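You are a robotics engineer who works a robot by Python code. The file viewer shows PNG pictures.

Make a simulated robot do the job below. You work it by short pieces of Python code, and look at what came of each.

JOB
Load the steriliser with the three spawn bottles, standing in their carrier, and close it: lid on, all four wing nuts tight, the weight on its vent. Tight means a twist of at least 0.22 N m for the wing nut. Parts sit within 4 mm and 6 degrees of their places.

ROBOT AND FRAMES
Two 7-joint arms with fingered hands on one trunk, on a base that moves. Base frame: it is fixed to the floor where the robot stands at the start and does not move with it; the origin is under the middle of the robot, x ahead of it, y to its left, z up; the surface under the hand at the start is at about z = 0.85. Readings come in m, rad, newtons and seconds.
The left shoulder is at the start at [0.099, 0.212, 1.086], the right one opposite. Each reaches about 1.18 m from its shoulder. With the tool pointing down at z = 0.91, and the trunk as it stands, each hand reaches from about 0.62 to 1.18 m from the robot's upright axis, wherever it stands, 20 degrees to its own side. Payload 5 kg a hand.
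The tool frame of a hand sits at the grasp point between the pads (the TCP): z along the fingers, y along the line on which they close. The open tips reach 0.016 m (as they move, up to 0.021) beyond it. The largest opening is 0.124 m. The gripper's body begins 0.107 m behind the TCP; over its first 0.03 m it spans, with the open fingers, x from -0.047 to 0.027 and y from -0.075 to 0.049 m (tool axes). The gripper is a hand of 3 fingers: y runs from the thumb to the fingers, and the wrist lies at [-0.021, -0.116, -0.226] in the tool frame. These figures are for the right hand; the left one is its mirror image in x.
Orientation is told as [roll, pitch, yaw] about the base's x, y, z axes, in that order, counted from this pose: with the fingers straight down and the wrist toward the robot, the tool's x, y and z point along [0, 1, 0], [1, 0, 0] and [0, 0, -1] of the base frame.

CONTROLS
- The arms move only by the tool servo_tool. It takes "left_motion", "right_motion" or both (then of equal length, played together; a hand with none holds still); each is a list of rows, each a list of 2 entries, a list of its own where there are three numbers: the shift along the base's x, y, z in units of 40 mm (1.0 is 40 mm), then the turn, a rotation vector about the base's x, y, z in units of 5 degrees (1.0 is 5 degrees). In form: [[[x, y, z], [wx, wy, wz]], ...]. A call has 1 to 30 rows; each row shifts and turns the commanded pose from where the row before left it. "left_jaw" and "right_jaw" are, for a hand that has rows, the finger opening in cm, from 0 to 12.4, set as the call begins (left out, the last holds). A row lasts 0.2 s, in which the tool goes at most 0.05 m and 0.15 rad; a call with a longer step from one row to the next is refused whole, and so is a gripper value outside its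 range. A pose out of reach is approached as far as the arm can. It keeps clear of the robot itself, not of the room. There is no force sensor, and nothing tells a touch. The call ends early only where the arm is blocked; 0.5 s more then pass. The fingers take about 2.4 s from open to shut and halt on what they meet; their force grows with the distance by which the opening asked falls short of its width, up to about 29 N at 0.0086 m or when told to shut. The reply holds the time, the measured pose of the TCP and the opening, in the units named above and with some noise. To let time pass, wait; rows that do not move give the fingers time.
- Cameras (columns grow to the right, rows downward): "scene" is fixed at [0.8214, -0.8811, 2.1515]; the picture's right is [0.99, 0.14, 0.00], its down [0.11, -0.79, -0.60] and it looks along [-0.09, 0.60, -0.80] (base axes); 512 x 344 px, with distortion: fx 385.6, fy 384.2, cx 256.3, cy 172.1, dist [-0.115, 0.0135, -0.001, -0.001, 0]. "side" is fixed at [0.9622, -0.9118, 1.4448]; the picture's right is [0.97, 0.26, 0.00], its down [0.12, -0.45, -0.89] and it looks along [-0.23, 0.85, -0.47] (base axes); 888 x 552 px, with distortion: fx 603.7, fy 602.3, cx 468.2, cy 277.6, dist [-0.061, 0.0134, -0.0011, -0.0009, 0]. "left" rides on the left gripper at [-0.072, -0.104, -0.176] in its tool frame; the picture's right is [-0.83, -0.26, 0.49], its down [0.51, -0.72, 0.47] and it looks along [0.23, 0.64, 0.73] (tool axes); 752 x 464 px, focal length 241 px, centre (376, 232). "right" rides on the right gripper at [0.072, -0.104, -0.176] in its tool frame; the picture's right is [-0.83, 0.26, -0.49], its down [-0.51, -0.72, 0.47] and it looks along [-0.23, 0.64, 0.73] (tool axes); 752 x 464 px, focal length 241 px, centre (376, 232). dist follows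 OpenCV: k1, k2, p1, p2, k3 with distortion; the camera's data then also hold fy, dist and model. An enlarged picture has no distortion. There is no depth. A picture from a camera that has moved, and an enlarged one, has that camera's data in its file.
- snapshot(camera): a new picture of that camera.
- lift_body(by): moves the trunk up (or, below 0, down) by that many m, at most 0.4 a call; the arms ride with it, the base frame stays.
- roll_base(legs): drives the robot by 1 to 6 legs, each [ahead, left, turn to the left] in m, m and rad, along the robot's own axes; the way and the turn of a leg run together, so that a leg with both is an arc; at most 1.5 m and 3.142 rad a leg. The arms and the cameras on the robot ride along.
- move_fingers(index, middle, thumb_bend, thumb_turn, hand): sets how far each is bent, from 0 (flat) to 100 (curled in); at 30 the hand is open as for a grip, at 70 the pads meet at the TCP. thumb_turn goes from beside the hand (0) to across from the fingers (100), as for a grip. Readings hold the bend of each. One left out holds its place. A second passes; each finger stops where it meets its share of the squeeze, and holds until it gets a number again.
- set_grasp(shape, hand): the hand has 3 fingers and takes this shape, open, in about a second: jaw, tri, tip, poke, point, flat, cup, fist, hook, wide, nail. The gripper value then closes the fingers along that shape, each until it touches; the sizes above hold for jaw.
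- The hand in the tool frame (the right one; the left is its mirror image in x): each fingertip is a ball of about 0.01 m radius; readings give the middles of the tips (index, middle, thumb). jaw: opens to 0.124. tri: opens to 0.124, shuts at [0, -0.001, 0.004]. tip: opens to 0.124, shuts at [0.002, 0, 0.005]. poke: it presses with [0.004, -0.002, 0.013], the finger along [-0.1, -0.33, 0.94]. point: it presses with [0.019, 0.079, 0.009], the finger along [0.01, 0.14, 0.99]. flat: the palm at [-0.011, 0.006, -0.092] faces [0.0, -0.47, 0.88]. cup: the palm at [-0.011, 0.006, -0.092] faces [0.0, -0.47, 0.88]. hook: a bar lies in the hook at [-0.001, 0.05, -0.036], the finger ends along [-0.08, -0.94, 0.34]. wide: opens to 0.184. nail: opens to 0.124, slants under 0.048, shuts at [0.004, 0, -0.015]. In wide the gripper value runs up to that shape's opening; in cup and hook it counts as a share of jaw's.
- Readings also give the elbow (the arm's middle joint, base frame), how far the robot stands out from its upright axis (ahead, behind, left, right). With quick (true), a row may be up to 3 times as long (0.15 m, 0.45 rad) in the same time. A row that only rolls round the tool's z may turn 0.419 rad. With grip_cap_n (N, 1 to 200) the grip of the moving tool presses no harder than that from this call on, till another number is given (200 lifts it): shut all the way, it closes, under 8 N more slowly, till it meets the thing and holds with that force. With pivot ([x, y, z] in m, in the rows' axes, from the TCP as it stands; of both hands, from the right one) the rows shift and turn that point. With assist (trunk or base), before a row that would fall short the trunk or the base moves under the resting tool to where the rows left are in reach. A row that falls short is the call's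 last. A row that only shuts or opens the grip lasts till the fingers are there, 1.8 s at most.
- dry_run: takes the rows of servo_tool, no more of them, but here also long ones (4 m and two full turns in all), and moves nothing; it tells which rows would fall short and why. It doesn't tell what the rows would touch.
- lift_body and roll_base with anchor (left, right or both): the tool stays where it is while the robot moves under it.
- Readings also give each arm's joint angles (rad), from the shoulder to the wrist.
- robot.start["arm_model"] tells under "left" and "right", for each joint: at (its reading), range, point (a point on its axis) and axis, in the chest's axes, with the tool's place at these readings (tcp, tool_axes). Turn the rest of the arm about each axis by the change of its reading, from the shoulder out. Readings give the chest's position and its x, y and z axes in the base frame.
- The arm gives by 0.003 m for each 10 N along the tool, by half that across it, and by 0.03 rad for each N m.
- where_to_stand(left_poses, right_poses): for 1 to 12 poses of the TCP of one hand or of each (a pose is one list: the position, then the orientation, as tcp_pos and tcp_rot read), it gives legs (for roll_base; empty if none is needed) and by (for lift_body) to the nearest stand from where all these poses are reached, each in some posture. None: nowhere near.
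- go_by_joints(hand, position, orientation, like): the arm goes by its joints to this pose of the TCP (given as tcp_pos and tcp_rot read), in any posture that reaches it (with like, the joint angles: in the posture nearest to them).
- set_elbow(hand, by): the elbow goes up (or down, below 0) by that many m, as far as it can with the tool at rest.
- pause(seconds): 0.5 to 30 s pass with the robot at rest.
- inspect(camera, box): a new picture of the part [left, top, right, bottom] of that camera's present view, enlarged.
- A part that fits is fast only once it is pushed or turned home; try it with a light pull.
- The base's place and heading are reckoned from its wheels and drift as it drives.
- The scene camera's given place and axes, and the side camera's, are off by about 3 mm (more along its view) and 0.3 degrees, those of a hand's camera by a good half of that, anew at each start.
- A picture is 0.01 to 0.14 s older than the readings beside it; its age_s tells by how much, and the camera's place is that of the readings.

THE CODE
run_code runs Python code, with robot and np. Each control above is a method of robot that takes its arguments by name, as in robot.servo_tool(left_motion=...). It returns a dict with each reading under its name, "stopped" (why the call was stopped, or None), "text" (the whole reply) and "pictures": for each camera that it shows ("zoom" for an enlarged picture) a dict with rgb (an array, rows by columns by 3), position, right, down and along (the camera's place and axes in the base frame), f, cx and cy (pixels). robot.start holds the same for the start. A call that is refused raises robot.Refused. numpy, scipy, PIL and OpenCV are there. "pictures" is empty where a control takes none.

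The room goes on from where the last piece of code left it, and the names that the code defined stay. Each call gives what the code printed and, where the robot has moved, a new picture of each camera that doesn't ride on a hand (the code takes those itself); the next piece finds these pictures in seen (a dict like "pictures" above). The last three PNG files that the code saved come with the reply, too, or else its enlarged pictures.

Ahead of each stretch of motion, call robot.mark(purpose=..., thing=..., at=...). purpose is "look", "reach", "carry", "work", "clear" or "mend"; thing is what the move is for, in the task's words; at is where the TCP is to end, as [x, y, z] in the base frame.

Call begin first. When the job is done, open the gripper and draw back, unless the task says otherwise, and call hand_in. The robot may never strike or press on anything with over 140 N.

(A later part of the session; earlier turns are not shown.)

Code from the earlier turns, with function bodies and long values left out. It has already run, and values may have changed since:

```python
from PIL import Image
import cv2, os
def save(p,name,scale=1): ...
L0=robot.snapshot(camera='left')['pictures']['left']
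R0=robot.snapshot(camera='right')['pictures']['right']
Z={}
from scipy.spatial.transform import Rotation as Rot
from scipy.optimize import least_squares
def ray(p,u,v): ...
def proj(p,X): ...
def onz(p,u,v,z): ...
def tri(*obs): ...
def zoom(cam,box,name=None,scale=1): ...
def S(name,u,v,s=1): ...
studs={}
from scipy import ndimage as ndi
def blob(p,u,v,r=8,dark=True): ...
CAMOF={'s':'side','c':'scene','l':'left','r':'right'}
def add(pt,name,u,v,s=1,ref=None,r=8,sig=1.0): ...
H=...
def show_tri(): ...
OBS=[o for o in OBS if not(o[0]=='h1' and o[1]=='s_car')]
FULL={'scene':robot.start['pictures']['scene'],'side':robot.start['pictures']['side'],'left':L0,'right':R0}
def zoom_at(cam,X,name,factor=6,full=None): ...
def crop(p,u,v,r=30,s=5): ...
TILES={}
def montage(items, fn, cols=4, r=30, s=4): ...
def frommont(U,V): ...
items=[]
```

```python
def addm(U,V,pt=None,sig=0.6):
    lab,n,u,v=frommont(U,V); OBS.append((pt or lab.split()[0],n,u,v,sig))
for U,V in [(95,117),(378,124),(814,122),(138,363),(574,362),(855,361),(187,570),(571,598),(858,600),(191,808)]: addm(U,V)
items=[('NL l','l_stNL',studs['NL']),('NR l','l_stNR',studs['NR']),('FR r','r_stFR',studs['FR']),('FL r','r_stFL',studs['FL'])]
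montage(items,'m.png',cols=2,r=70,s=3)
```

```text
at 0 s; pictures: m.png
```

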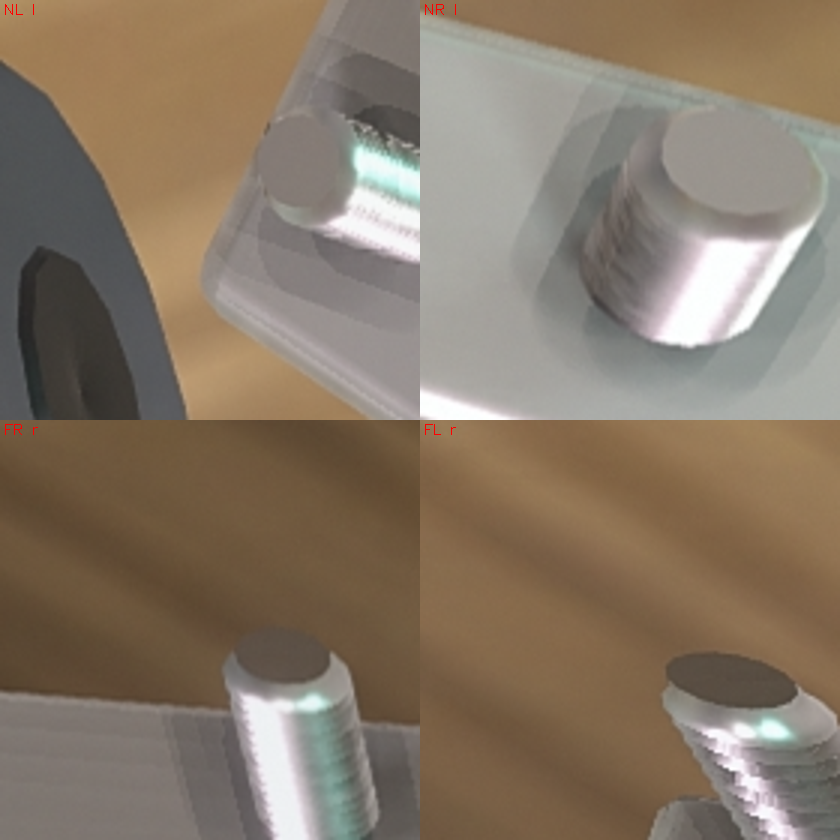

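```python
for U,V in [(300,160),(740,160),(283,656),(732,680)]: addm(U,V)
DELTA={c:np.zeros(6) for c in ['scene','side','left','right']}
def corr(p,cam,d=None):
    d=DELTA[cam] if d is None else d
    M=np.stack([p['right'],p['down'],p['along']],1).astype(float)
    U_,_,Vt=np.linalg.svd(M);M=U_@Vt
    q=dict(p); q['position']=np.array(p['position'])+M@d[:3]
    M2=M@Rot.from_rotvec(d[3:]).as_matrix()
    q['right'],q['down'],q['along']=M2.T
    return q
def Zc(n): return corr(Z[n],CAMOF[n[0]])
PTS={}
def bundle(extra=None,verbose=True,flat=()):
    pts=[k for k in dict.fromkeys(o[0] for o in OBS) if sum(o[0]==k for o in OBS)>=2]
    obs=[o for o in OBS if o[0] in pts]
    X0=np.array([tri(*[(Zc(n),u,v) for pt,n,u,v,s in obs if pt==k])[0] for k in pts])
    cams=list(DELTA)
    def res(x,full=False):
        D={c:x[6*i:6*i+6] for i,c in enumerate(cams)}; X=x[24:].reshape(-1,3); P=dict(zip(pts,X))
        cache={};r=[]
        for pt,n,u,v,s in obs:
            if n not in cache: cache[n]=corr(Z[n],CAMOF[n[0]],D[CAMOF[n[0]]])
            q=cache[n]; o,d=ray(q,u,v); e=P[pt]-o; dist=np.linalg.norm(e)
            e=e-d*(e@d); sg=np.hypot(s*dist/q['f'],0.00015)
            r+=list(e/sg)
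        for c in cams:
            f=1 if c in('scene','side') else 0.55
            r+=list(D[c][:3]/(f*np.array([.002,.002,.004])))+list(D[c][3:]/(f*np.radians(0.25)))
        for grp in flat:
            z=np.array([P[k][2] for k in grp if k in P]); r+=list((z-z.mean())/0.0002)
        if extra: r+=list(extra(P,D))
        return np.array(r)
    x0=np.r_[np.concatenate([DELTA[c] for c in cams]),X0.ravel()]
    s=least_squares(res,x0,x_scale=0.001,loss='soft_l1',f_scale=2)
    for i,c in enumerate(cams): DELTA[c]=s.x[6*i:6*i+6]
    PTS.update(dict(zip(pts,s.x[24:].reshape(-1,3))))
    if verbose:
        print('cost',s.cost,len(obs))
        for c in cams: print(c,DELTA[c][:3]*1000,np.degrees(DELTA[c][3:]))
        for k in pts: print(k,PTS[k],[(n[0],round(float(np.linalg.norm(np.cross(ray(Zc(n),u,v)[1],PTS[k]-Zc(n)['position'])))*1000,2)) for pt,n,u,v,s_ in obs if pt==k])
FLAT=[['NL','NR','FL','FR'],['h%d'%i for i in range(1,14)],['B1','B2','B3']]
bundle(flat=FLAT)
zoom('scene',[270,78,330,122],'c_lid',2)
```

```text
cost 3.428359474548273 65
scene [-0.1227 -0.4186  1.8737] [-0.1458 -0.106  -0.148 ]
side [ 1.139   0.4688 -3.2808] [-0.03   -0.0315  0.0134]
left [-0.0922 -0.5299 -0.243 ] [ 0.0465 -0.0513  0.0452]
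right [-0.4923  0.5422 -1.151 ] [-0.0271 -0.0489  0.0811]
h1 [ 0.7438 -0.214   0.8742] [('c', 0.05), ('r', 0.04), ('l', 0.03)]
h2 [ 0.7277 -0.2382  0.8742] [('c', 0.08), ('s', 0.07), ('r', 0.01), ('l', 0.04)]
h3 [ 0.7383 -0.2695  0.8742] [('c', 0.05), ('s', 0.04), ('r', 0.01), ('l', 0.09)]
h4 [ 0.7498 -0.2937  0.8742] [('c', 0.05), ('s', 0.02), ('l', 0.05)]
h5 [ 0.7669 -0.3219  0.8742] [('c', 0.03), ('s', 0.01), ('r', 0.01), ('l', 0.02)]
h6 [ 0.7797 -0.3479  0.8742] [('c', 0.07), ('s', 0.03), ('r', 0.05), ('l', 0.13)]
h7 [ 0.6435 -0.2845  0.8742] [('c', 0.04), ('s', 0.04), ('r', 0.02)]
h8 [ 0.6459 -0.3122  0.8742] [('c', 0.03), ('s', 0.04), ('r', 0.05)]
h9 [ 0.6577 -0.3374  0.8742] [('c', 0.03), ('s', 0.04), ('r', 0.04)]
h10 [ 0.6773 -0.357   0.8742] [('c', 0.06), ('s', 0.04), ('r', 0.02)]
h11 [ 0.6793 -0.2608  0.8742] [('c', 0.04), ('r', 0.02), ('l', 0.04)]
h12 [ 0.7185 -0.3446  0.8742] [('c', 0.02), ('r', 0.02)]
h13 [ 0.7714 -0.2688  0.8742] [('c', 0.0), ('r', 0.0), ('l', 0.02)]
B1 [ 0.7512 -0.4447  0.9906] [('c', 0.05), ('s', 0.03)]
B2 [ 0.8365 -0.4393  0.9906] [('c', 0.05), ('s', 0.04), ('r', 0.05)]
B3 [ 0.8677 -0.3456  0.9905] [('c', 0.05), ('s', 0.08), ('r', 0.07), ('l', 0.06)]
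NL [0.6485 0.1883 1.064 ] [('s', 0.04), ('c', 0.06), ('l', 0.01)]
NR [ 0.6253 -0.0118  1.064 ] [('s', 0.05), ('c', 0.17), ('l', 0.01)]
FR [ 0.8252 -0.0348  1.064 ] [('s', 0.07), ('c', 0.37), ('l', 0.07), ('r', 0.09)]
FL [0.8483 0.1649 1.064 ] [('s', 0.03), ('c', 0.16), ('l', 0.03), ('r', 0.05)]
at 0 s; pictures: c_lid.png
```

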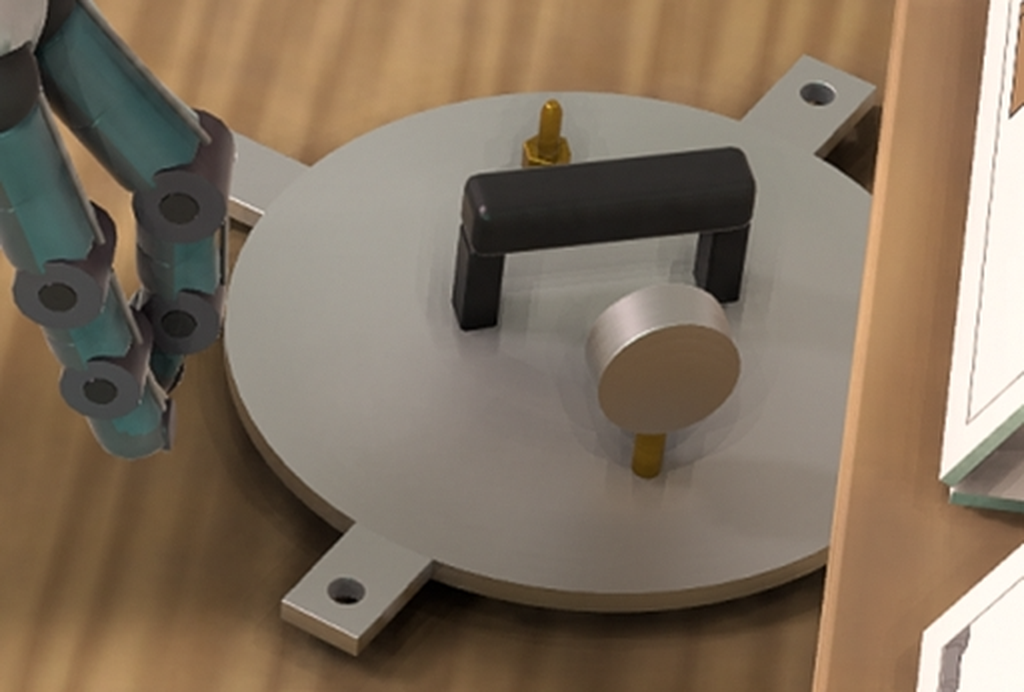

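```python
def T(*a):
    X,e=tri(*[S(Zc(n),u,v,s) for n,u,v,s in a]); return X,e*1000
def OZ(n,u,v,s,z):
    p,u,v=S(Zc(n),u,v,s); return onz(p,u,v,z)
print('lid hole far',T(('c_lid',817,93,2),('s_lid',542,227,1),('l_lid',260,132,1)))
zl=T(('c_lid',817,93,2),('s_lid',542,227,1),('l_lid',260,132,1))[0][2]
hs=[OZ('c_lid',817,93,2,zl),OZ('c_lid',345,590,2,zl),OZ('s_lid',685,437.5,1,zl),OZ('l_lid',317,384,1,zl)]
print(np.array(hs)); LC=np.mean(hs,0); print('LC',LC)
for h in hs: print(np.linalg.norm((h-LC)[:2]),np.degrees(np.arctan2(*(h-LC)[[1,0]])))
print('vent top',T(('c_lid',551,103,2),('l_lid',277,209,1)))
print('gauge face ctr',T(('c_lid',668,378,2),('s_lid',388,272,1)))
print('gauge stem',T(('c_lid',647,470,2),('s_lid',372,384,1)))
print('handle top corner near-left',T(('c_lid',484,210,2),('s_lid',228,173,1)))
print('handle top corner right',T(('c_lid',752,180,2),('s_lid',472,168,1)))
print('post foot R',T(('c_lid',738,299,2),('s_lid',463,298,1)))
Z['c_full']=FULL['scene'];Z['s_full']=FULL['side']
print('shelf corner top',T(('c_bot',757,307,2),('s_full',476,87,1)))
print('shelf corner bot',T(('c_bot',755,335,2),('s_full',475,112,1)))
print('knob top',T(('c_car',514,161,2),('s_car',424,41,1),('r_car',464,138,1)))
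print('weight top',T(('c_car',944,139,2),('s_car',811,228,1),('r_bot',151,103,1),('l_tray',396,258,1)))
print('nut1',T(('c_car',533,72,2),('s_car',499,192,1),('r_car',131,133,1)))
print('nut2',T(('c_car',732,90,2),('s_car',650,212,1),('r_bot',12,217,1)))
print('nut3',T(('c_car',952,378,2),('r_bot',295,179,1)))
print('nut4',T(('c_bot',96,490,2),('s_tray',245,408,1),('r_car',609,437,1)))
P4=np.array([PTS[k] for k in['NL','NR','FR','FL']]);PC=P4.mean(0);print(PC)
for h in P4: print(np.linalg.norm((h-PC)[:2]),np.degrees(np.arctan2(*(h-PC)[[1,0]])))
```

```text
lid hole far (array([0.9195, 0.6861, 0.8637]), array([1.3435, 0.2033, 1.1548]))
[[0.9194 0.6882 0.8637]
 [0.7868 0.4351 0.8637]
 [0.9793 0.4937 0.8637]
 [0.7271 0.6253 0.8637]]
LC [0.8532 0.5606 0.8637]
0.14377820795114907 62.579118614946225
0.1419050782543309 -117.8611783191897
0.1427928258627548 -27.918926966572545
0.1416983815004134 152.8363281600887
vent top (array([0.8325, 0.6263, 0.8986]), array([1.3683, 1.3683]))
gauge face ctr (array([0.8766, 0.4869, 0.9154]), array([0.1402, 0.1402]))
gauge stem (array([0.8745, 0.4915, 0.8729]), array([0.2069, 0.2069]))
handle top corner near-left (array([0.8152, 0.5436, 0.9249]), array([0.2684, 0.2684]))
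handle top corner right (array([0.8967, 0.5691, 0.9254]), array([0.0791, 0.0791]))
post foot R (array([0.8982, 0.5688, 0.8772]), array([0.0509, 0.0509]))
shelf corner top (array([ 0.8709, -0.5531,  1.379 ]), array([1.1527, 1.1527]))
shelf corner bot (array([ 0.8712, -0.5539,  1.3643]), array([0.478, 0.478]))
knob top (array([ 0.7233, -0.2911,  1.0373]), array([0.4574, 0.3056, 0.2616]))
weight top (array([ 0.8702, -0.1807,  0.8909]), array([0.5995, 0.537 , 0.5908, 1.1472]))
nut1 (array([ 0.7099, -0.1621,  0.8691]), array([0.2154, 0.12  , 0.1335]))
nut2 (array([ 0.788 , -0.1584,  0.8693]), array([0.278 , 0.7161, 0.9844]))
nut3 (array([ 0.8816, -0.2691,  0.8706]), array([1.2652, 1.2652]))
nut4 (array([ 0.6694, -0.4431,  0.8697]), array([0.5413, 0.3719, 0.314 ]))
[0.7368 0.0766 1.064 ]
0.14237262279289936 128.3377879771015
0.14239041874225142 -141.58485072066904
0.14226543273773737 -51.59365484314792
0.14222008687725152 38.37201754582232
at 0 s; pictures: none, as the robot has not moved
```

```python
for k,l in {'LH1':[('c_lid',817,93,2),('s_lid',542,227,1),('l_lid',260,132,1)],'VENT':[('c_lid',551,103,2),('l_lid',277,209,1)]}.items():
    for n,u,v,s in l: add(k,n,u,v,s,sig=1.0)
lid_obs=[(0,'c_lid',817,93,2),(0,'s_lid',542,227,1),(0,'l_lid',260,132,1),(2,'c_lid',345,590,2),(3,'s_lid',685,437.5,1),(1,'l_lid',317,384,1)]
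bundle(flat=FLAT,verbose=False)
def lidres(x):
    r=[]
    for i,n,u,v,s in lid_obs:
        a=x[3]+i*np.pi/2; X=np.array([x[0]+.1423*np.cos(a),x[1]+.1423*np.sin(a),x[2]])
        o,d=ray(*S(Zc(n),u,v,s)); e=X-o; r+=list(e-d*(e@d))
    return np.array(r)*1000
s=least_squares(lidres,[.853,.56,.865,np.radians(62)]);print(s.x,np.degrees(s.x[3]),s.fun); LID0=s.x.copy()
print(DELTA)
def fitcirc(obs,x0):
    def res(x):
        return [np.linalg.norm((OZ(n,u,v,s,x[2])-x[:3])[:2])-x[3] for n,u,v,s in obs]
    s=least_squares(res,x0,x_scale=0.01); return s.x,np.abs(s.fun).max()*1000
cupA=[('c_car',403,160,2),('c_car',315,241,2),('c_car',404,320,2),('c_car',492,235,2),('s_car',360,195,1),('s_car',290,241,1),('s_car',362,286,1),('r_car',197,300,1),('r_car',362,255,1),('r_car',295,199,1),('r_car',260,356,1)]
cupB=[('c_car',670,215,2),('c_car',580,295,2),('c_car',670,379,2),('c_car',760,297,2),('s_car',568,239,1),('s_car',493,288,1),('s_car',570,336,1),('s_car',642,288,1),('r_car',420,29,1),('r_car',356,90,1)]
cupC=[('c_car',480,398,2),('c_car',387,484,2),('c_car',480,569,2),('c_car',571,484,2),('s_car',380,333,1),('s_car',459,385,1),('r_car',510,195,1),('r_car',572,258,1),('r_car',442,268,1),('r_car',503,334,1)]
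for c,x in [(cupA,(.68,-.26)),(cupB,(.77,-.27)),(cupC,(.718,-.344))]: print(fitcirc(c,[*x,.9,.032]))
plate=[('c_car',257,385,2),('c_car',778,385,2),('c_car',520,143,2),('s_car',220,380,1),('s_car',655,370,1),('s_car',470,224,1),('r_car',174,262,1),('r_car',350,432,1),('r_car',579,205,1)]
print('plate',fitcirc(plate,[.723,-.291,.874,.09]))
rim_o=[('s_rim',154,272,1),('s_rim',829,272,1),('s_rim',490,148,1),('s_rim',490,398,1),('c_rim',197,335,2),('c_rim',845,335,2),('c_rim',520,96,2),('c_rim',520,588,2)]
rim_i=[('s_rim',191,270,1),('s_rim',791,270,1),('s_rim',490,160,1),('s_rim',490,381,1),('c_rim',233,335,2),('c_rim',808,335,2),('c_rim',520,121,2),('c_rim',520,558,2)]
print('rim',fitcirc(rim_o,[.737,.077,1.044,.12]),fitcirc(rim_i,[.737,.077,1.044,.11]))
def circ(c,r,n=72): 
    a=np.linspace(0,2*np.pi,n+1); return np.array(c)+np.stack([r*np.cos(a),r*np.sin(a),0*a],1)
def overlay(n,lines,fn,s=1,pts=()):
    p=Zc(n); im=np.array(Image.fromarray(np.asarray(p['rgb']).astype(np.uint8)).resize((int(p['rgb'].shape[1]*s),int(p['rgb'].shape[0]*s)),Image.LANCZOS))
    cols=[(255,0,0),(0,255,0),(0,255,255),(255,0,255),(255,255,0)]
    for i,l in enumerate(lines):
        uv=((proj(p,l)+.5)*s-.5)*16
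        cv2.polylines(im,[uv.astype(np.int32)],False,cols[i%5],1,cv2.LINE_AA,4)
    for X in pts:
        u,v=(proj(p,X)[0]+.5)*s-.5; cv2.drawMarker(im,(int(round(u)),int(round(v))),(255,0,0),cv2.MARKER_CROSS,9,1)
    if fn: Image.fromarray(im).save(fn)
    return im
ln=[]
for b in ['B1','B2','B3']:
    c=PTS[b]
    ln+=[circ(c,.021),circ(c-[0,0,.022],.021),circ([c[0],c[1],.95],.0275),circ([c[0],c[1],.856],.0275)]
k=np.array([.7233,-.2911,1.0373]); ln+=[circ(k-[0,0,.002],.011),circ(k-[0,0,.025],.011)]
overlay('s_tray',ln,'o1.png',1.4)
```

```text
[0.8536 0.5617 0.8626 1.0866] 62.25572689651172 [ 0.0373 -0.2865 -0.3456 -0.1311  0.0062  0.0269 -0.1483  0.176   0.1033  0.2058  0.1718  0.1699 -0.3398  0.0031 -0.0016  0.3761 -0.0707  0.0471]
{'scene': array([-0.0001, -0.0016,  0.0014, -0.0035, -0.0017, -0.0023]), 'side': array([ 0.001 ,  0.0009, -0.004 , -0.0006, -0.0002, -0.    ]), 'left': array([ 0.0001, -0.0006, -0.0004, -0.0001, -0.002 ,  0.0016]), 'right': array([-0.0006,  0.0005, -0.0008, -0.001 , -0.0014,  0.0017])}
(array([ 0.6757, -0.258 ,  0.9029,  0.0331]), np.float64(1.0170991246516992))
(array([ 0.7766, -0.2687,  0.9054,  0.0328]), np.float64(1.212365996563096))
(array([ 0.7184, -0.3494,  0.9047,  0.0325]), np.float64(1.0725028696780132))
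plate (array([ 0.7234, -0.2915,  0.8728,  0.0963]), np.float64(0.25926482029711706))
rim (array([0.7371, 0.0778, 1.0428, 0.1163]), np.float64(0.40474836173859385)) (array([0.7369, 0.0778, 1.0427, 0.1033]), np.float64(0.6272577827663994))
at 0 s; pictures: o1.png
```

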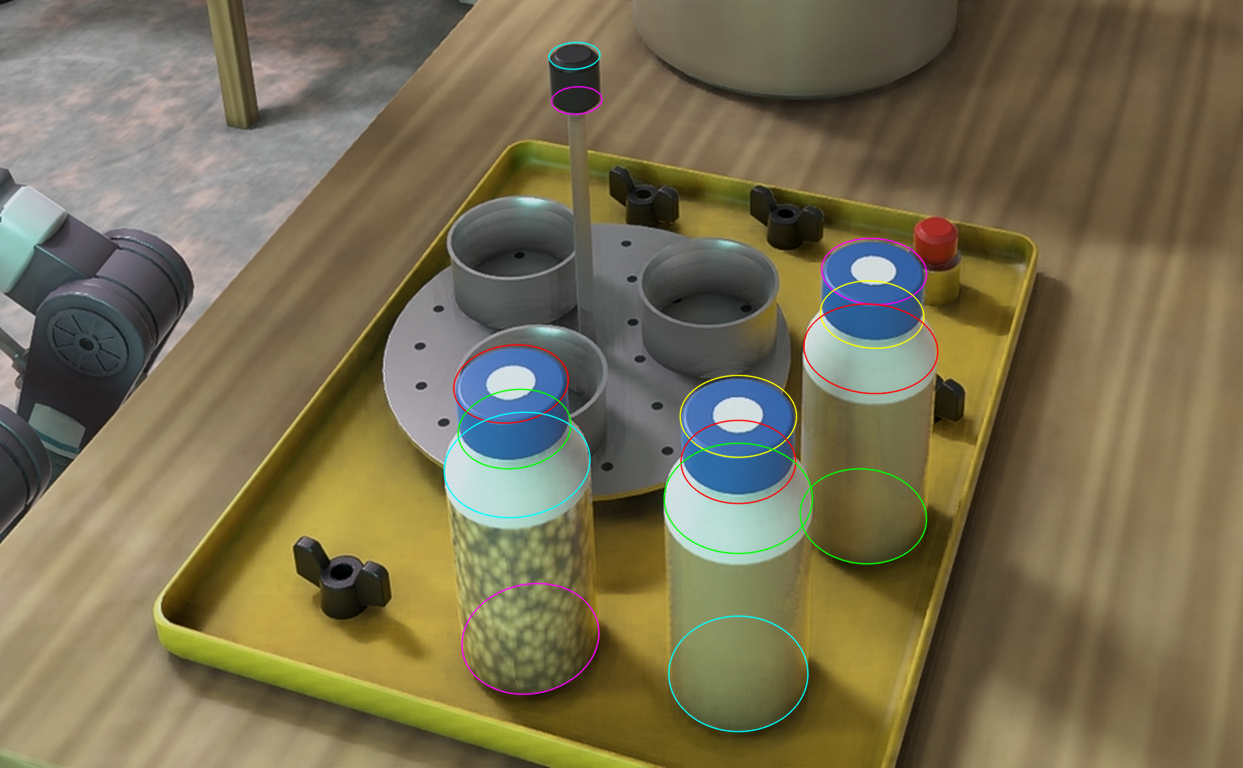

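```python
R00=np.array([[0,1,0],[1,0,0],[0,0,-1.]]).T
def RPY(r): return Rot.from_euler('xyz',r).as_matrix()@R00
def toRPY(R): return Rot.from_matrix(R@R00.T).as_euler('xyz')
def Rz(d): return Rot.from_euler('z',d,degrees=True).as_matrix()
def YAW(d,pitch=0,roll=0): return RPY(np.radians([roll,pitch,d]))
rs=[robot.snapshot(camera='right') for i in range(6)]
for r_ in rs: print(r_['clock'],r_['right_tcp_pos'],r_['right_tcp_rot'],r_['right_gripper_width'],r_['pictures']['right']['position'],r_['right_joint angles'])
print(rs[0].keys())
AM=robot.start['arm_model']
def fk(hand,q,chest=None):
    m=AM[hand]; R=np.eye(3); t=np.zeros(3); pts=[];axs=[]
    for i in range(7):
        p=np.array(m['point'][i]); a=np.array(m['axis'][i]); a=a/np.linalg.norm(a)
        pts.append(R@p+t); axs.append(R@a)
        Ri=Rot.from_rotvec(a*(q[i]-m['at'][i])).as_matrix()
        t=R@(p-Ri@p)+t; R=R@Ri
    cp,cA=chest or CHEST
    return cp+cA@(R@np.array(m['tcp'])+t), cA@R@np.array(m['tool_axes']).T, cp+np.array(pts)@cA.T, np.array(axs)@cA.T
CHEST=(np.array(robot.start['chest position']),np.array(robot.start['chest axes']).T)
for h in('left','right'):
    p,R,pts,ax=fk(h,robot.start[h+'_joint angles']); print(p,toRPY(R)); print(pts)
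```

```text
Traceback (most recent call last):
  File "code13", line 8, in <module>
    for r_ in rs: print(r_['clock'],r_['right_tcp_pos'],r_['right_tcp_rot'],r_['right_gripper_width'],r_['pictures']['right']['position'],r_['right_joint angles'])
                        ~~^^^^^^^^^
KeyError: 'clock'
at 0 s; pictures: none, as the robot has not moved
```

```python
print(rs[0].keys(), rs[0]['text'])
print([r_['pictures']['right']['position'] for r_ in rs])
AM=robot.start['arm_model']
def fk(hand,q,chest=None):
    m=AM[hand]; R=np.eye(3); t=np.zeros(3); pts=[];axs=[]
    for i in range(7):
        p=np.array(m['point'][i]); a=np.array(m['axis'][i]); a=a/np.linalg.norm(a)
        pts.append(R@p+t); axs.append(R@a)
        Ri=Rot.from_rotvec(a*(q[i]-m['at'][i])).as_matrix()
        t=R@(p-Ri@p)+t; R=R@Ri
    cp,cA=chest or CHEST
    return cp+cA@(R@np.array(m['tcp'])+t), cA@R@np.array(m['tool_axes']).T, cp+np.array(pts)@cA.T, np.array(axs)@cA.T
CHEST=(np.array(robot.start['chest position']),np.array(robot.start['chest axes']).T)
for h in('left','right'):
    p,R,pts,ax=fk(h,robot.start[h+'_joint angles']); print(p,toRPY(R)); print(pts)
d=robot.dry_run(right_motion=[[[0.156/.04,-0.009/.04,-0.27/.04],[0,0,-5]]]); print(d)
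```

```text
dict_keys(['stopped', 'text', 'taken', 'pictures']) taken
[array([ 0.6068, -0.2649,  1.427 ]), array([ 0.6068, -0.2649,  1.427 ]), array([ 0.6068, -0.2649,  1.427 ]), array([ 0.6068, -0.2649,  1.427 ]), array([ 0.6068, -0.2649,  1.427 ]), array([ 0.6068, -0.2649,  1.427 ])]
[0.6681 0.1641 1.1877] [0.0004 0.002  0.    ]
[[0.0989 0.1271 1.086 ]
 [0.0989 0.2109 1.086 ]
 [0.2049 0.3075 1.0909]
 [0.4692 0.5133 1.1274]
 [0.5171 0.4178 1.2267]
 [0.5528 0.1854 1.4134]
 [0.5858 0.1854 1.3694]]
[ 0.7112 -0.3375  1.2505] [-0.002   0.0004  0.0004]
[[ 0.0989 -0.1288  1.086 ]
 [ 0.0989 -0.2125  1.086 ]
 [ 0.129  -0.3278  1.1659]
 [ 0.2297 -0.5815  1.3634]
 [ 0.3553 -0.5277  1.4141]
 [ 0.5954 -0.3584  1.4761]
 [ 0.6286 -0.3584  1.4322]]
{'stopped': None, 'text': 'every row is in reach\nright fingertips at the last pose, as now bent (base frame): [[0.935, -0.368, 0.977], [0.926, -0.391, 0.976], [0.802, -0.315, 0.979]]', 'every row is in reach': '', 'right fingertips at the last pose, as now bent (base frame)': [[0.935, -0.368, 0.977], [0.926, -0.391, 0.976], [0.802, -0.315, 0.979]], 'pictures': {}}
at 0 s; pictures: scene, side
```

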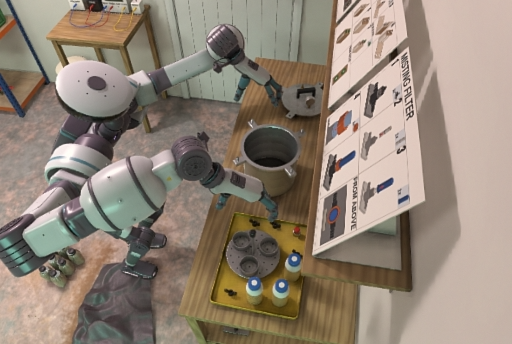

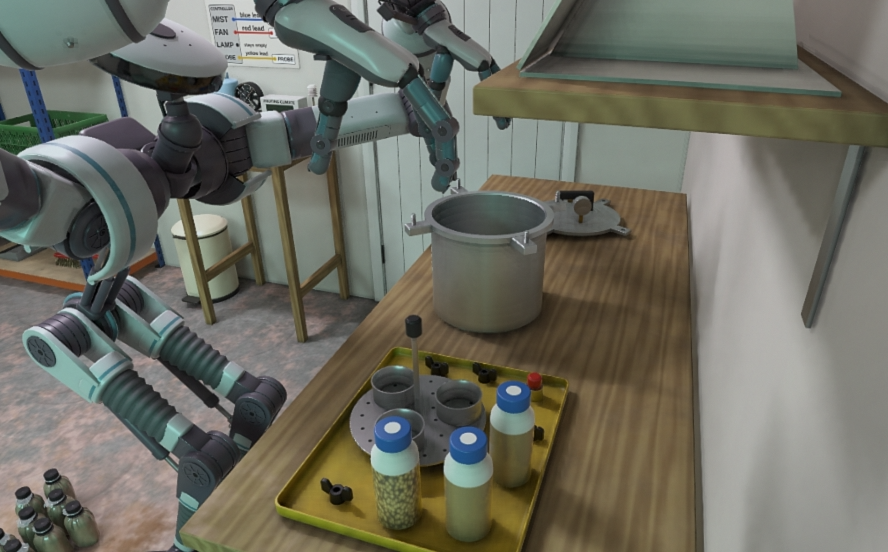

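```python
from scipy.spatial.transform import Slerp
CMD={h:(np.array(robot.start[h+'_tcp_pos']),YAW(0)) for h in('left','right')}
LAST=dict(robot.start); LOG=[]
def meas(h): return np.array(LAST[h+'_tcp_pos']),RPY(LAST[h+'_tcp_rot'])
def path(start,keys,v=0.04,w=0.12,acc=0.014,blend=0.03,vend=None):
    """keys: (pos,R[,vmax[,blend]]) ; returns list of poses, one per row; corners rounded, speed ramped"""
    K=[(np.array(start[0],float),start[1],v,0)]
    for k in keys:
        K.append((np.array(k[0],float),K[-1][1] if k[1] is None else k[1],k[2] if len(k)>2 and k[2] else v,k[3] if len(k)>3 else blend))
    Ls=[max(np.linalg.norm(K[i+1][0]-K[i][0]),Rot.from_matrix(K[i+1][1]@K[i][1].T).magnitude()*0.04/w,1e-5) for i in range(len(K)-1)]
    cs=np.r_[0,np.cumsum(Ls)]; sl=Slerp(cs,Rot.from_matrix([k[1] for k in K])); P=np.array([k[0] for k in K])
    def lin(s):
        s=float(np.clip(s,0,cs[-1])); return np.array([np.interp(s,cs,P[:,j]) for j in range(3)]),sl(s)
    def at(s):
        for i in range(1,len(K)-1):
            b=min(K[i][3],Ls[i-1]*.5,Ls[i]*.5)
            if b>1e-5 and abs(s-cs[i])<b:
                t=(s-cs[i]+b)/(2*b); a=lin(cs[i]-b+t*b); c=lin(cs[i]+t*b)
                return a[0]*(1-t)+c[0]*t, Slerp([0,1],Rot.concatenate([a[1],c[1]]))(t).as_matrix()
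        p,r=lin(s); return p,r.as_matrix()
    ss=np.linspace(0,cs[-1],600); ds=ss[1]
    vm=np.array([K[min(np.searchsorted(cs,s,side='right'),len(K)-1)][2] for s in ss]); 
    vm[0]=min(vm[0],0.003); vm[-1]=min(vm[-1],0.002)
    for i in range(1,600): vm[i]=min(vm[i],np.sqrt(vm[i-1]**2+2*acc*ds))
    for i in range(598,-1,-1): vm[i]=min(vm[i],np.sqrt(vm[i+1]**2+2*acc*ds))
    t=np.r_[0,np.cumsum(ds/((vm[1:]+vm[:-1])/2))]; n=max(1,int(np.ceil(t[-1])))
    return [at(np.interp(t[-1]*(i+1)/n,t,ss)) for i in range(n)]
def rows_of(start,poses):
    out=[];p0,R0_=start
    for p,R in poses:
        out.append([[float(x) for x in (p-p0)/0.04],[float(x) for x in np.degrees(Rot.from_matrix(R@R0_.T).as_rotvec())/5]]); p0,R0_=p,R
    return out
def upd(r):
    global CHEST
    LAST.update({k:v for k,v in r.items()})
    if 'chest position' in r: CHEST=(np.array(r['chest position']),np.array(r['chest axes']).T)
    LOG.append((dict(CMD),{k:v for k,v in r.items() if k!='pictures'}))
def status(h):
    p,R=meas(h); cp,cR=CMD[h]
    print(f"t={LAST['clock']} {h} pos {p} rpy {np.degrees(toRPY(R)).round(1)} err mm {((p-cp)*1000).round(1)} deg {np.degrees(Rot.from_matrix(R@cR.T).as_rotvec()).round(2)} w {LAST[h+'_gripper_width']} bend {LAST[h+'_bend']} q {LAST[h+'_joint angles']} elbow {LAST[h+'_elbow']} stopped {LAST['stopped']}")
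def play(left=None,right=None,left_jaw=None,right_jaw=None,quiet=False,**kw):
    seq={h:list(x) for h,x in(('left',left),('right',right)) if x is not None}
    n=max(len(x) for x in seq.values())
    for h in seq: seq[h]+= [seq[h][-1]]*(n-len(seq[h]))
    jaw={'left':left_jaw,'right':right_jaw}
    for i in range(0,n,30):
        a=dict(kw)
        for h in seq:
            a[h+'_motion']=rows_of(CMD[h],seq[h][i:i+30])
            if jaw[h] is not None: a[h+'_jaw']=float(jaw[h])
        r=robot.servo_tool(**a)
        for h in seq: CMD[h]=seq[h][i:i+30][-1]
        upd(r)
        if r['stopped']:
            print('STOPPED',r['text']); raise RuntimeError('stopped')
    if not quiet:
        for h in seq: status(h)
    return r
def go(h,keys,jaw=None,**kw):
    pk={k:kw.pop(k) for k in('v','w','acc','blend') if k in kw}
    return play(**{h:path(CMD[h],keys,**pk),h+'_jaw':jaw},**kw)
def grip(h,jaw,n=1,**kw): return play(**{h:[CMD[h]]*n,h+'_jaw':jaw},**kw)
def dry(h,poses,start=None):
    d=robot.dry_run(**{h+'_motion':rows_of(start or CMD[h],poses)}); print(d['text']); return d
def mark(purpose,thing,at): robot.mark(purpose=purpose,thing=thing,at=[float(round(x,4)) for x in at])
CAR=np.array([.7234,-.2915,.873]); CUP={k:CAR+0.058*np.array([np.cos(np.radians(a)),np.sin(np.radians(a)),0]) for k,a in dict(A=144.4,B=24.4,C=264.4).items()}
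print(CUP,PTS['B1'],PTS['B2'],PTS['B3'])
up=lambda z:np.array([0,0,z])
Rb=YAW(-25); off=Rb@np.array([0.003,0,0]); g=np.r_[PTS['B3'][:2],0.985]+off
ps=path(CMD['right'],[(g+[-0.01,0,0.075],Rb),(g+up(0.02),Rb,0.02)])
print(len(ps)); dry('right',ps)
dry('right',[(g,Rb),(g+up(.065),Rb),(CUP['B']+up(.18),Rb),(CUP['B']+up(.13),Rb),(np.r_[PTS['B1'][:2],0.985],YAW(15)),(CUP['A']+up(.13),YAW(25)),(np.r_[PTS['B2'][:2],0.985],YAW(0)),(CUP['C']+up(.13),YAW(0))])
```

```text
{'A': array([ 0.6762, -0.2577,  0.873 ]), 'B': array([ 0.7762, -0.2675,  0.873 ]), 'C': array([ 0.7177, -0.3492,  0.873 ])} [ 0.7512 -0.4446  0.9896] [ 0.8366 -0.4393  0.9896] [ 0.8679 -0.3455  0.9896]
11
every row is in reach
right fingertips at the last pose, as now bent (base frame): [[0.937, -0.365, 1.001], [0.928, -0.388, 1.0], [0.804, -0.313, 1.003]]
every row is in reach
right fingertips at the last pose, as now bent (base frame): [[0.789, -0.341, 0.998], [0.79, -0.366, 0.997], [0.646, -0.35, 1.0]]
at 0 s; pictures: scene, side
```

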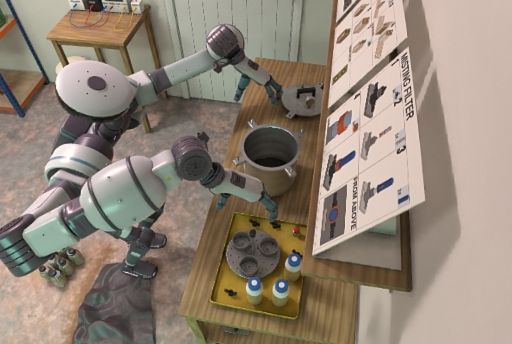

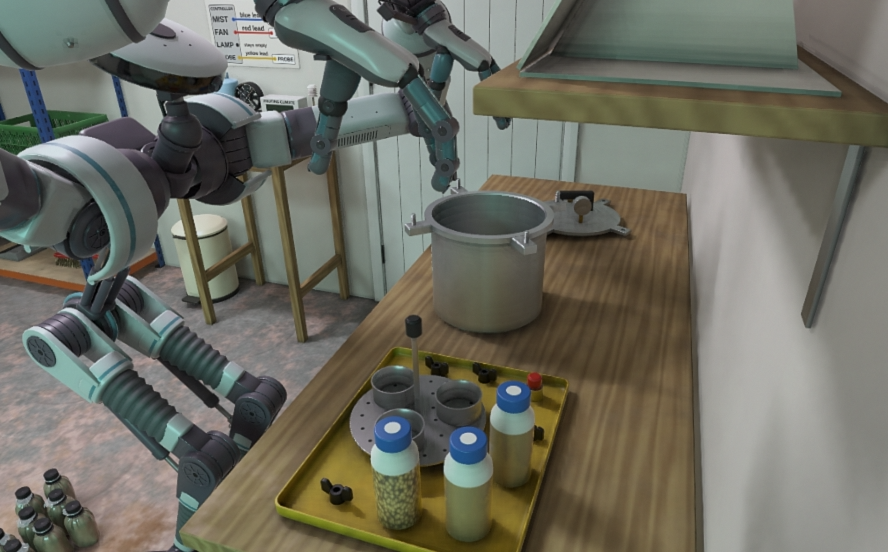

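```python
g=np.r_[PTS['B3'][:2],0.988]+off
mark('reach','spawn bottle',g)
go('right',[(g+[-0.012,0,0.075],Rb),(g+up(0.025),Rb,0.02)],jaw=7.0)
print(LAST['right_fingertips'],LAST['chest position'],LAST['pictures'].keys())
def snap(cam,name=None,s=1.5):
    p=robot.snapshot(camera=cam)['pictures'][cam]; FULL[cam]=p
    if name: Z[name]=p
    return p
p=snap('right','r_1'); overlay('r_1',[circ(PTS['B3'],.0205),circ(PTS['B2'],.0205)],'o1.png',1.5)
print(p['position'],meas('right')[1].T@(p['position']-meas('right')[0]))
```

```text
t=2.7 right pos [ 0.8695 -0.3426  1.0118] rpy [  0.1  -0.1 -24.6] err mm [ 0.4  0.1 -1.2] deg [ 0.03 -0.08  0.36] w 0.0696 bend [47.0, 47.0, 48.0, 100.0] q [-0.138, 2.396, 0.698, 1.637, 1.497, -1.025, 1.251] elbow [0.3745, -0.5161, 1.331] stopped None
[[0.0082, 0.0448, 0.0049], [-0.0144, 0.0447, 0.0042], [-0.0008, -0.0458, 0.0039]] [0.0827, -0.0007, 1.0975] dict_keys([])
[ 0.8036 -0.2321  1.1872] [ 0.0731 -0.1058 -0.1754]
at 3 s; pictures: scene, side, o1.png
```

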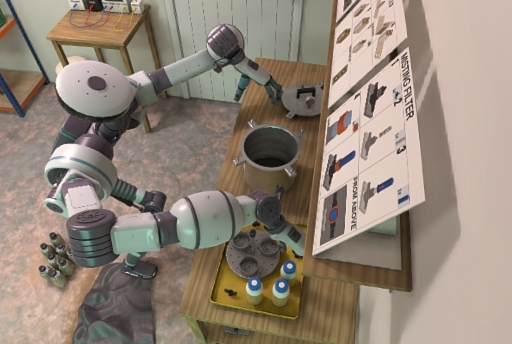

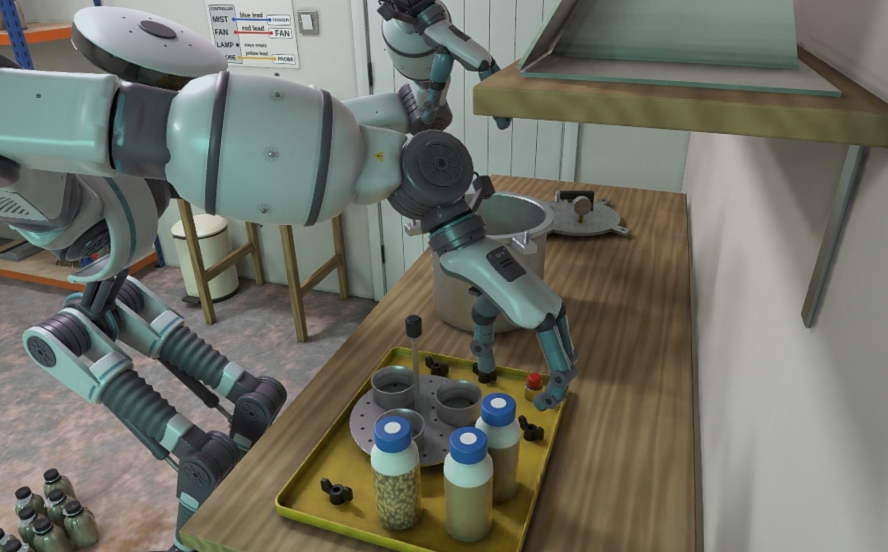

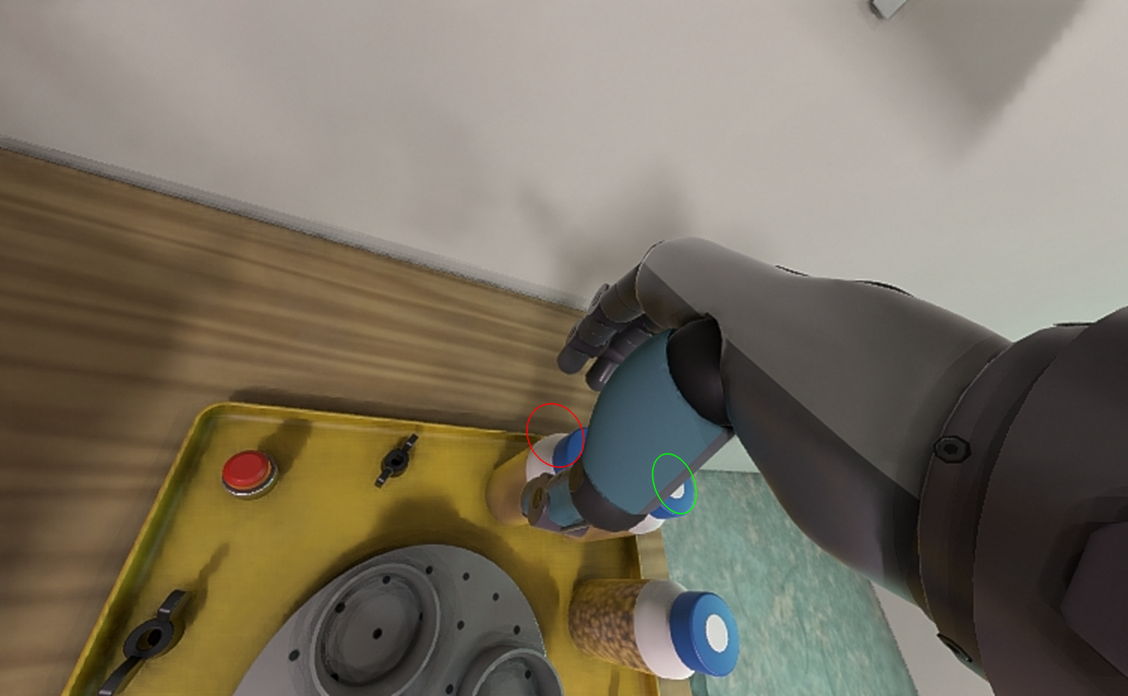

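```python
a=zoom('side',[420,330,600,550],'s_b3')
b=zoom('scene',[240,235,320,315],'c_b3',2)
print(np.array([p for p,_ in ps]))
```

```text
[[ 0.7174 -0.3366  1.2435]
 [ 0.7321 -0.3372  1.2245]
 [ 0.7547 -0.3382  1.1952]
 [ 0.7792 -0.3393  1.1635]
 [ 0.8036 -0.3403  1.1319]
 [ 0.828  -0.3414  1.1003]
 [ 0.8491 -0.3423  1.0718]
 [ 0.8588 -0.3426  1.0519]
 [ 0.864  -0.3427  1.033 ]
 [ 0.8675 -0.3427  1.0138]
 [ 0.8691 -0.3427  1.005 ]]
at 3 s; pictures: s_b3.png, c_b3.png
```

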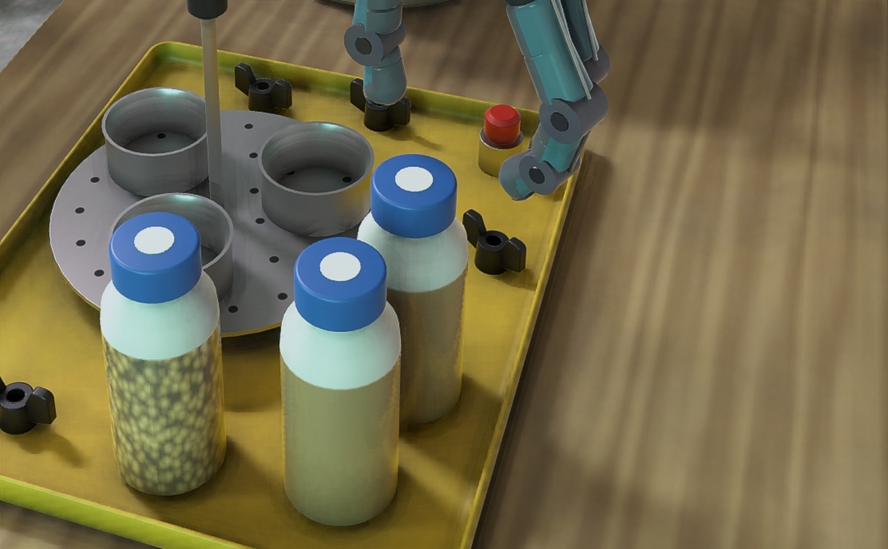

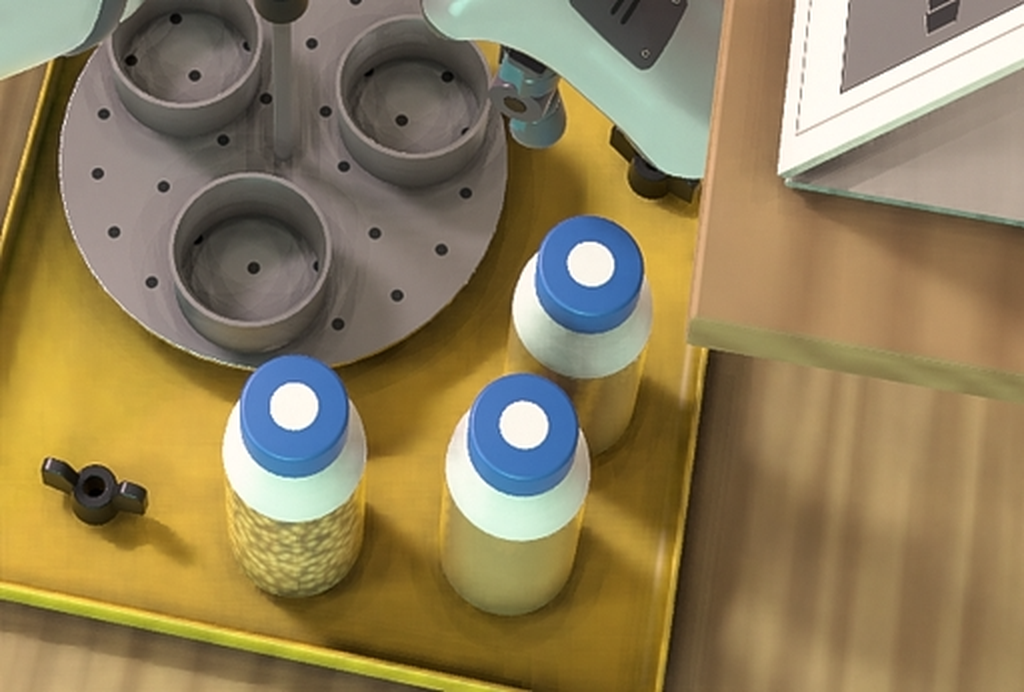

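```python
def Tb(*a,dark=False):
    ob=[]
    for n,u,v,s,r in a:
        p,u,v=S(Zc(n),u,v,s); u,v=blob(p,u,v,r,dark); ob.append((p,u,v))
    X,e=tri(*ob); return X,e*1000
B3=Tb(('s_b3',414,179,1,24),('c_b3',590,264,2,16));B2=Tb(('s_b3',340,266,1,26),('c_b3',523,425,2,16));B1=Tb(('s_b3',154,240,1,26),('c_b3',294,406,2,16))
print(B1,B2,B3); B1,B2,B3=B1[0],B2[0],B3[0]
print(B3-PTS['B3'],np.linalg.norm(B3-B2),np.degrees(np.arctan2(*(B2-B3)[[1,0]])))
print(Tb(('s_b3',274,259,1,8),('c_b3',375,233,2,7),dark=True),PTS['h5'])
```

```text
(array([ 0.7511, -0.4446,  0.9897]), array([0.0057, 0.0057])) (array([ 0.8365, -0.4394,  0.9898]), array([0.0103, 0.0103])) (array([ 0.8552, -0.373 ,  0.9898]), array([0.0766, 0.0766]))
[-0.0127 -0.0275  0.0002] 0.06892268167421557 -105.69304543261808
(array([ 0.7669, -0.3216,  0.8731]), array([0.0053, 0.0053])) [ 0.767  -0.3217  0.8731]
at 3 s; pictures: none, as the robot has not moved
```

```python
g=np.r_[B3[:2],0.9865]+off
mark('reach','spawn bottle',g)
go('right',[(g+up(0.012),Rb,0.02),(g,Rb,0.012)])
zoom('side',[420,330,600,550],'s_b3');
overlay('s_b3',[circ(B3,.0205)],'o1.png',1)
```

```text
t=3.9 right pos [ 0.8568 -0.3699  0.9848] rpy [  0.1  -0.1 -24.6] err mm [ 0.4  0.4 -1.7] deg [ 0.08 -0.1   0.36] w 0.0696 bend [47.0, 47.0, 48.0, 100.0] q [-0.136, 2.34, 0.663, 1.679, 1.447, -0.995, 1.262] elbow [0.3576, -0.5389, 1.3178] stopped None
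at 4 s; pictures: scene, side, s_b3.png, o1.png
```

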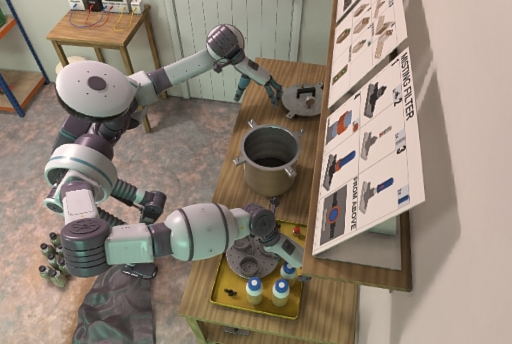

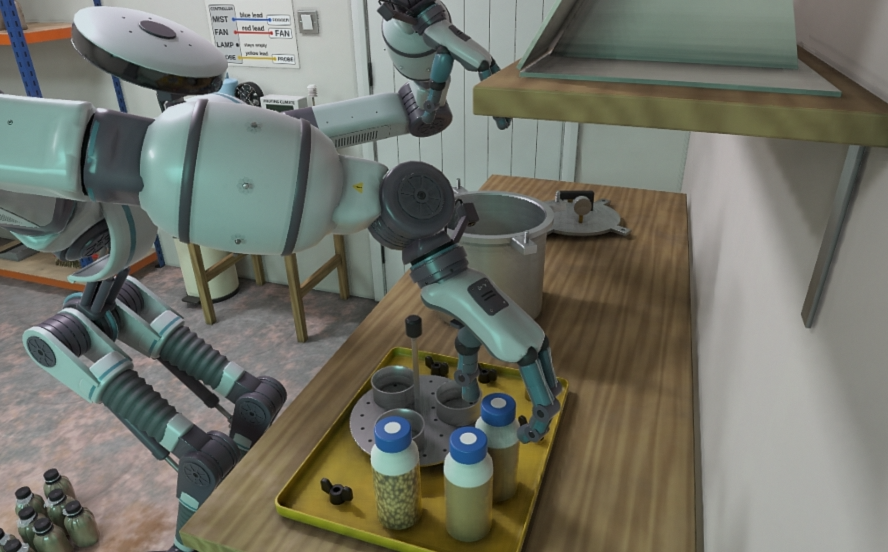

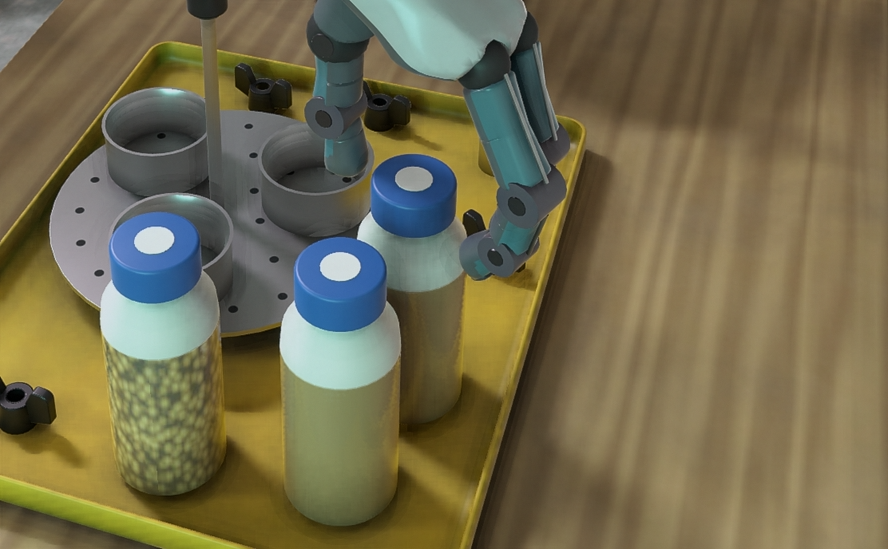

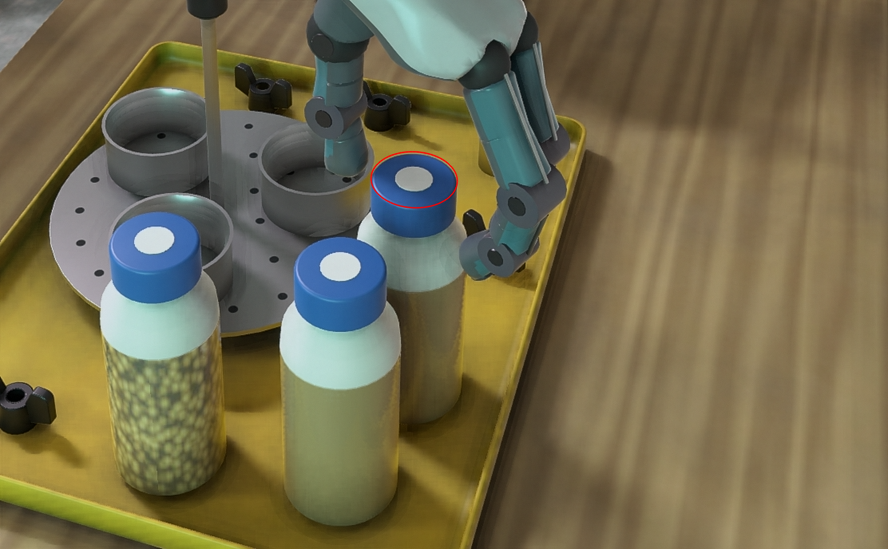

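```python
grip('right',0,grip_cap_n=20); print(LAST['right_fingertips'])
zoom('side',[420,330,600,550],'s_b3');
overlay('s_b3',[circ(B3,.0205),circ(B3-up(.135),.0275)],'o1.png',1)
```

```text
t=6.4 right pos [ 0.8567 -0.3698  0.9853] rpy [  0.1  -0.1 -24.6] err mm [ 0.3  0.5 -1.2] deg [ 0.08 -0.1   0.36] w 0.0291 bend [62.0, 62.0, 58.0, 100.0] q [-0.134, 2.34, 0.663, 1.679, 1.449, -0.995, 1.26] elbow [0.3603, -0.5358, 1.3176] stopped None
[[0.0075, 0.022, 0.0046], [-0.0161, 0.0223, 0.0053], [0.0, -0.0297, 0.003]]
at 6 s; pictures: scene, side, s_b3.png, o1.png
```

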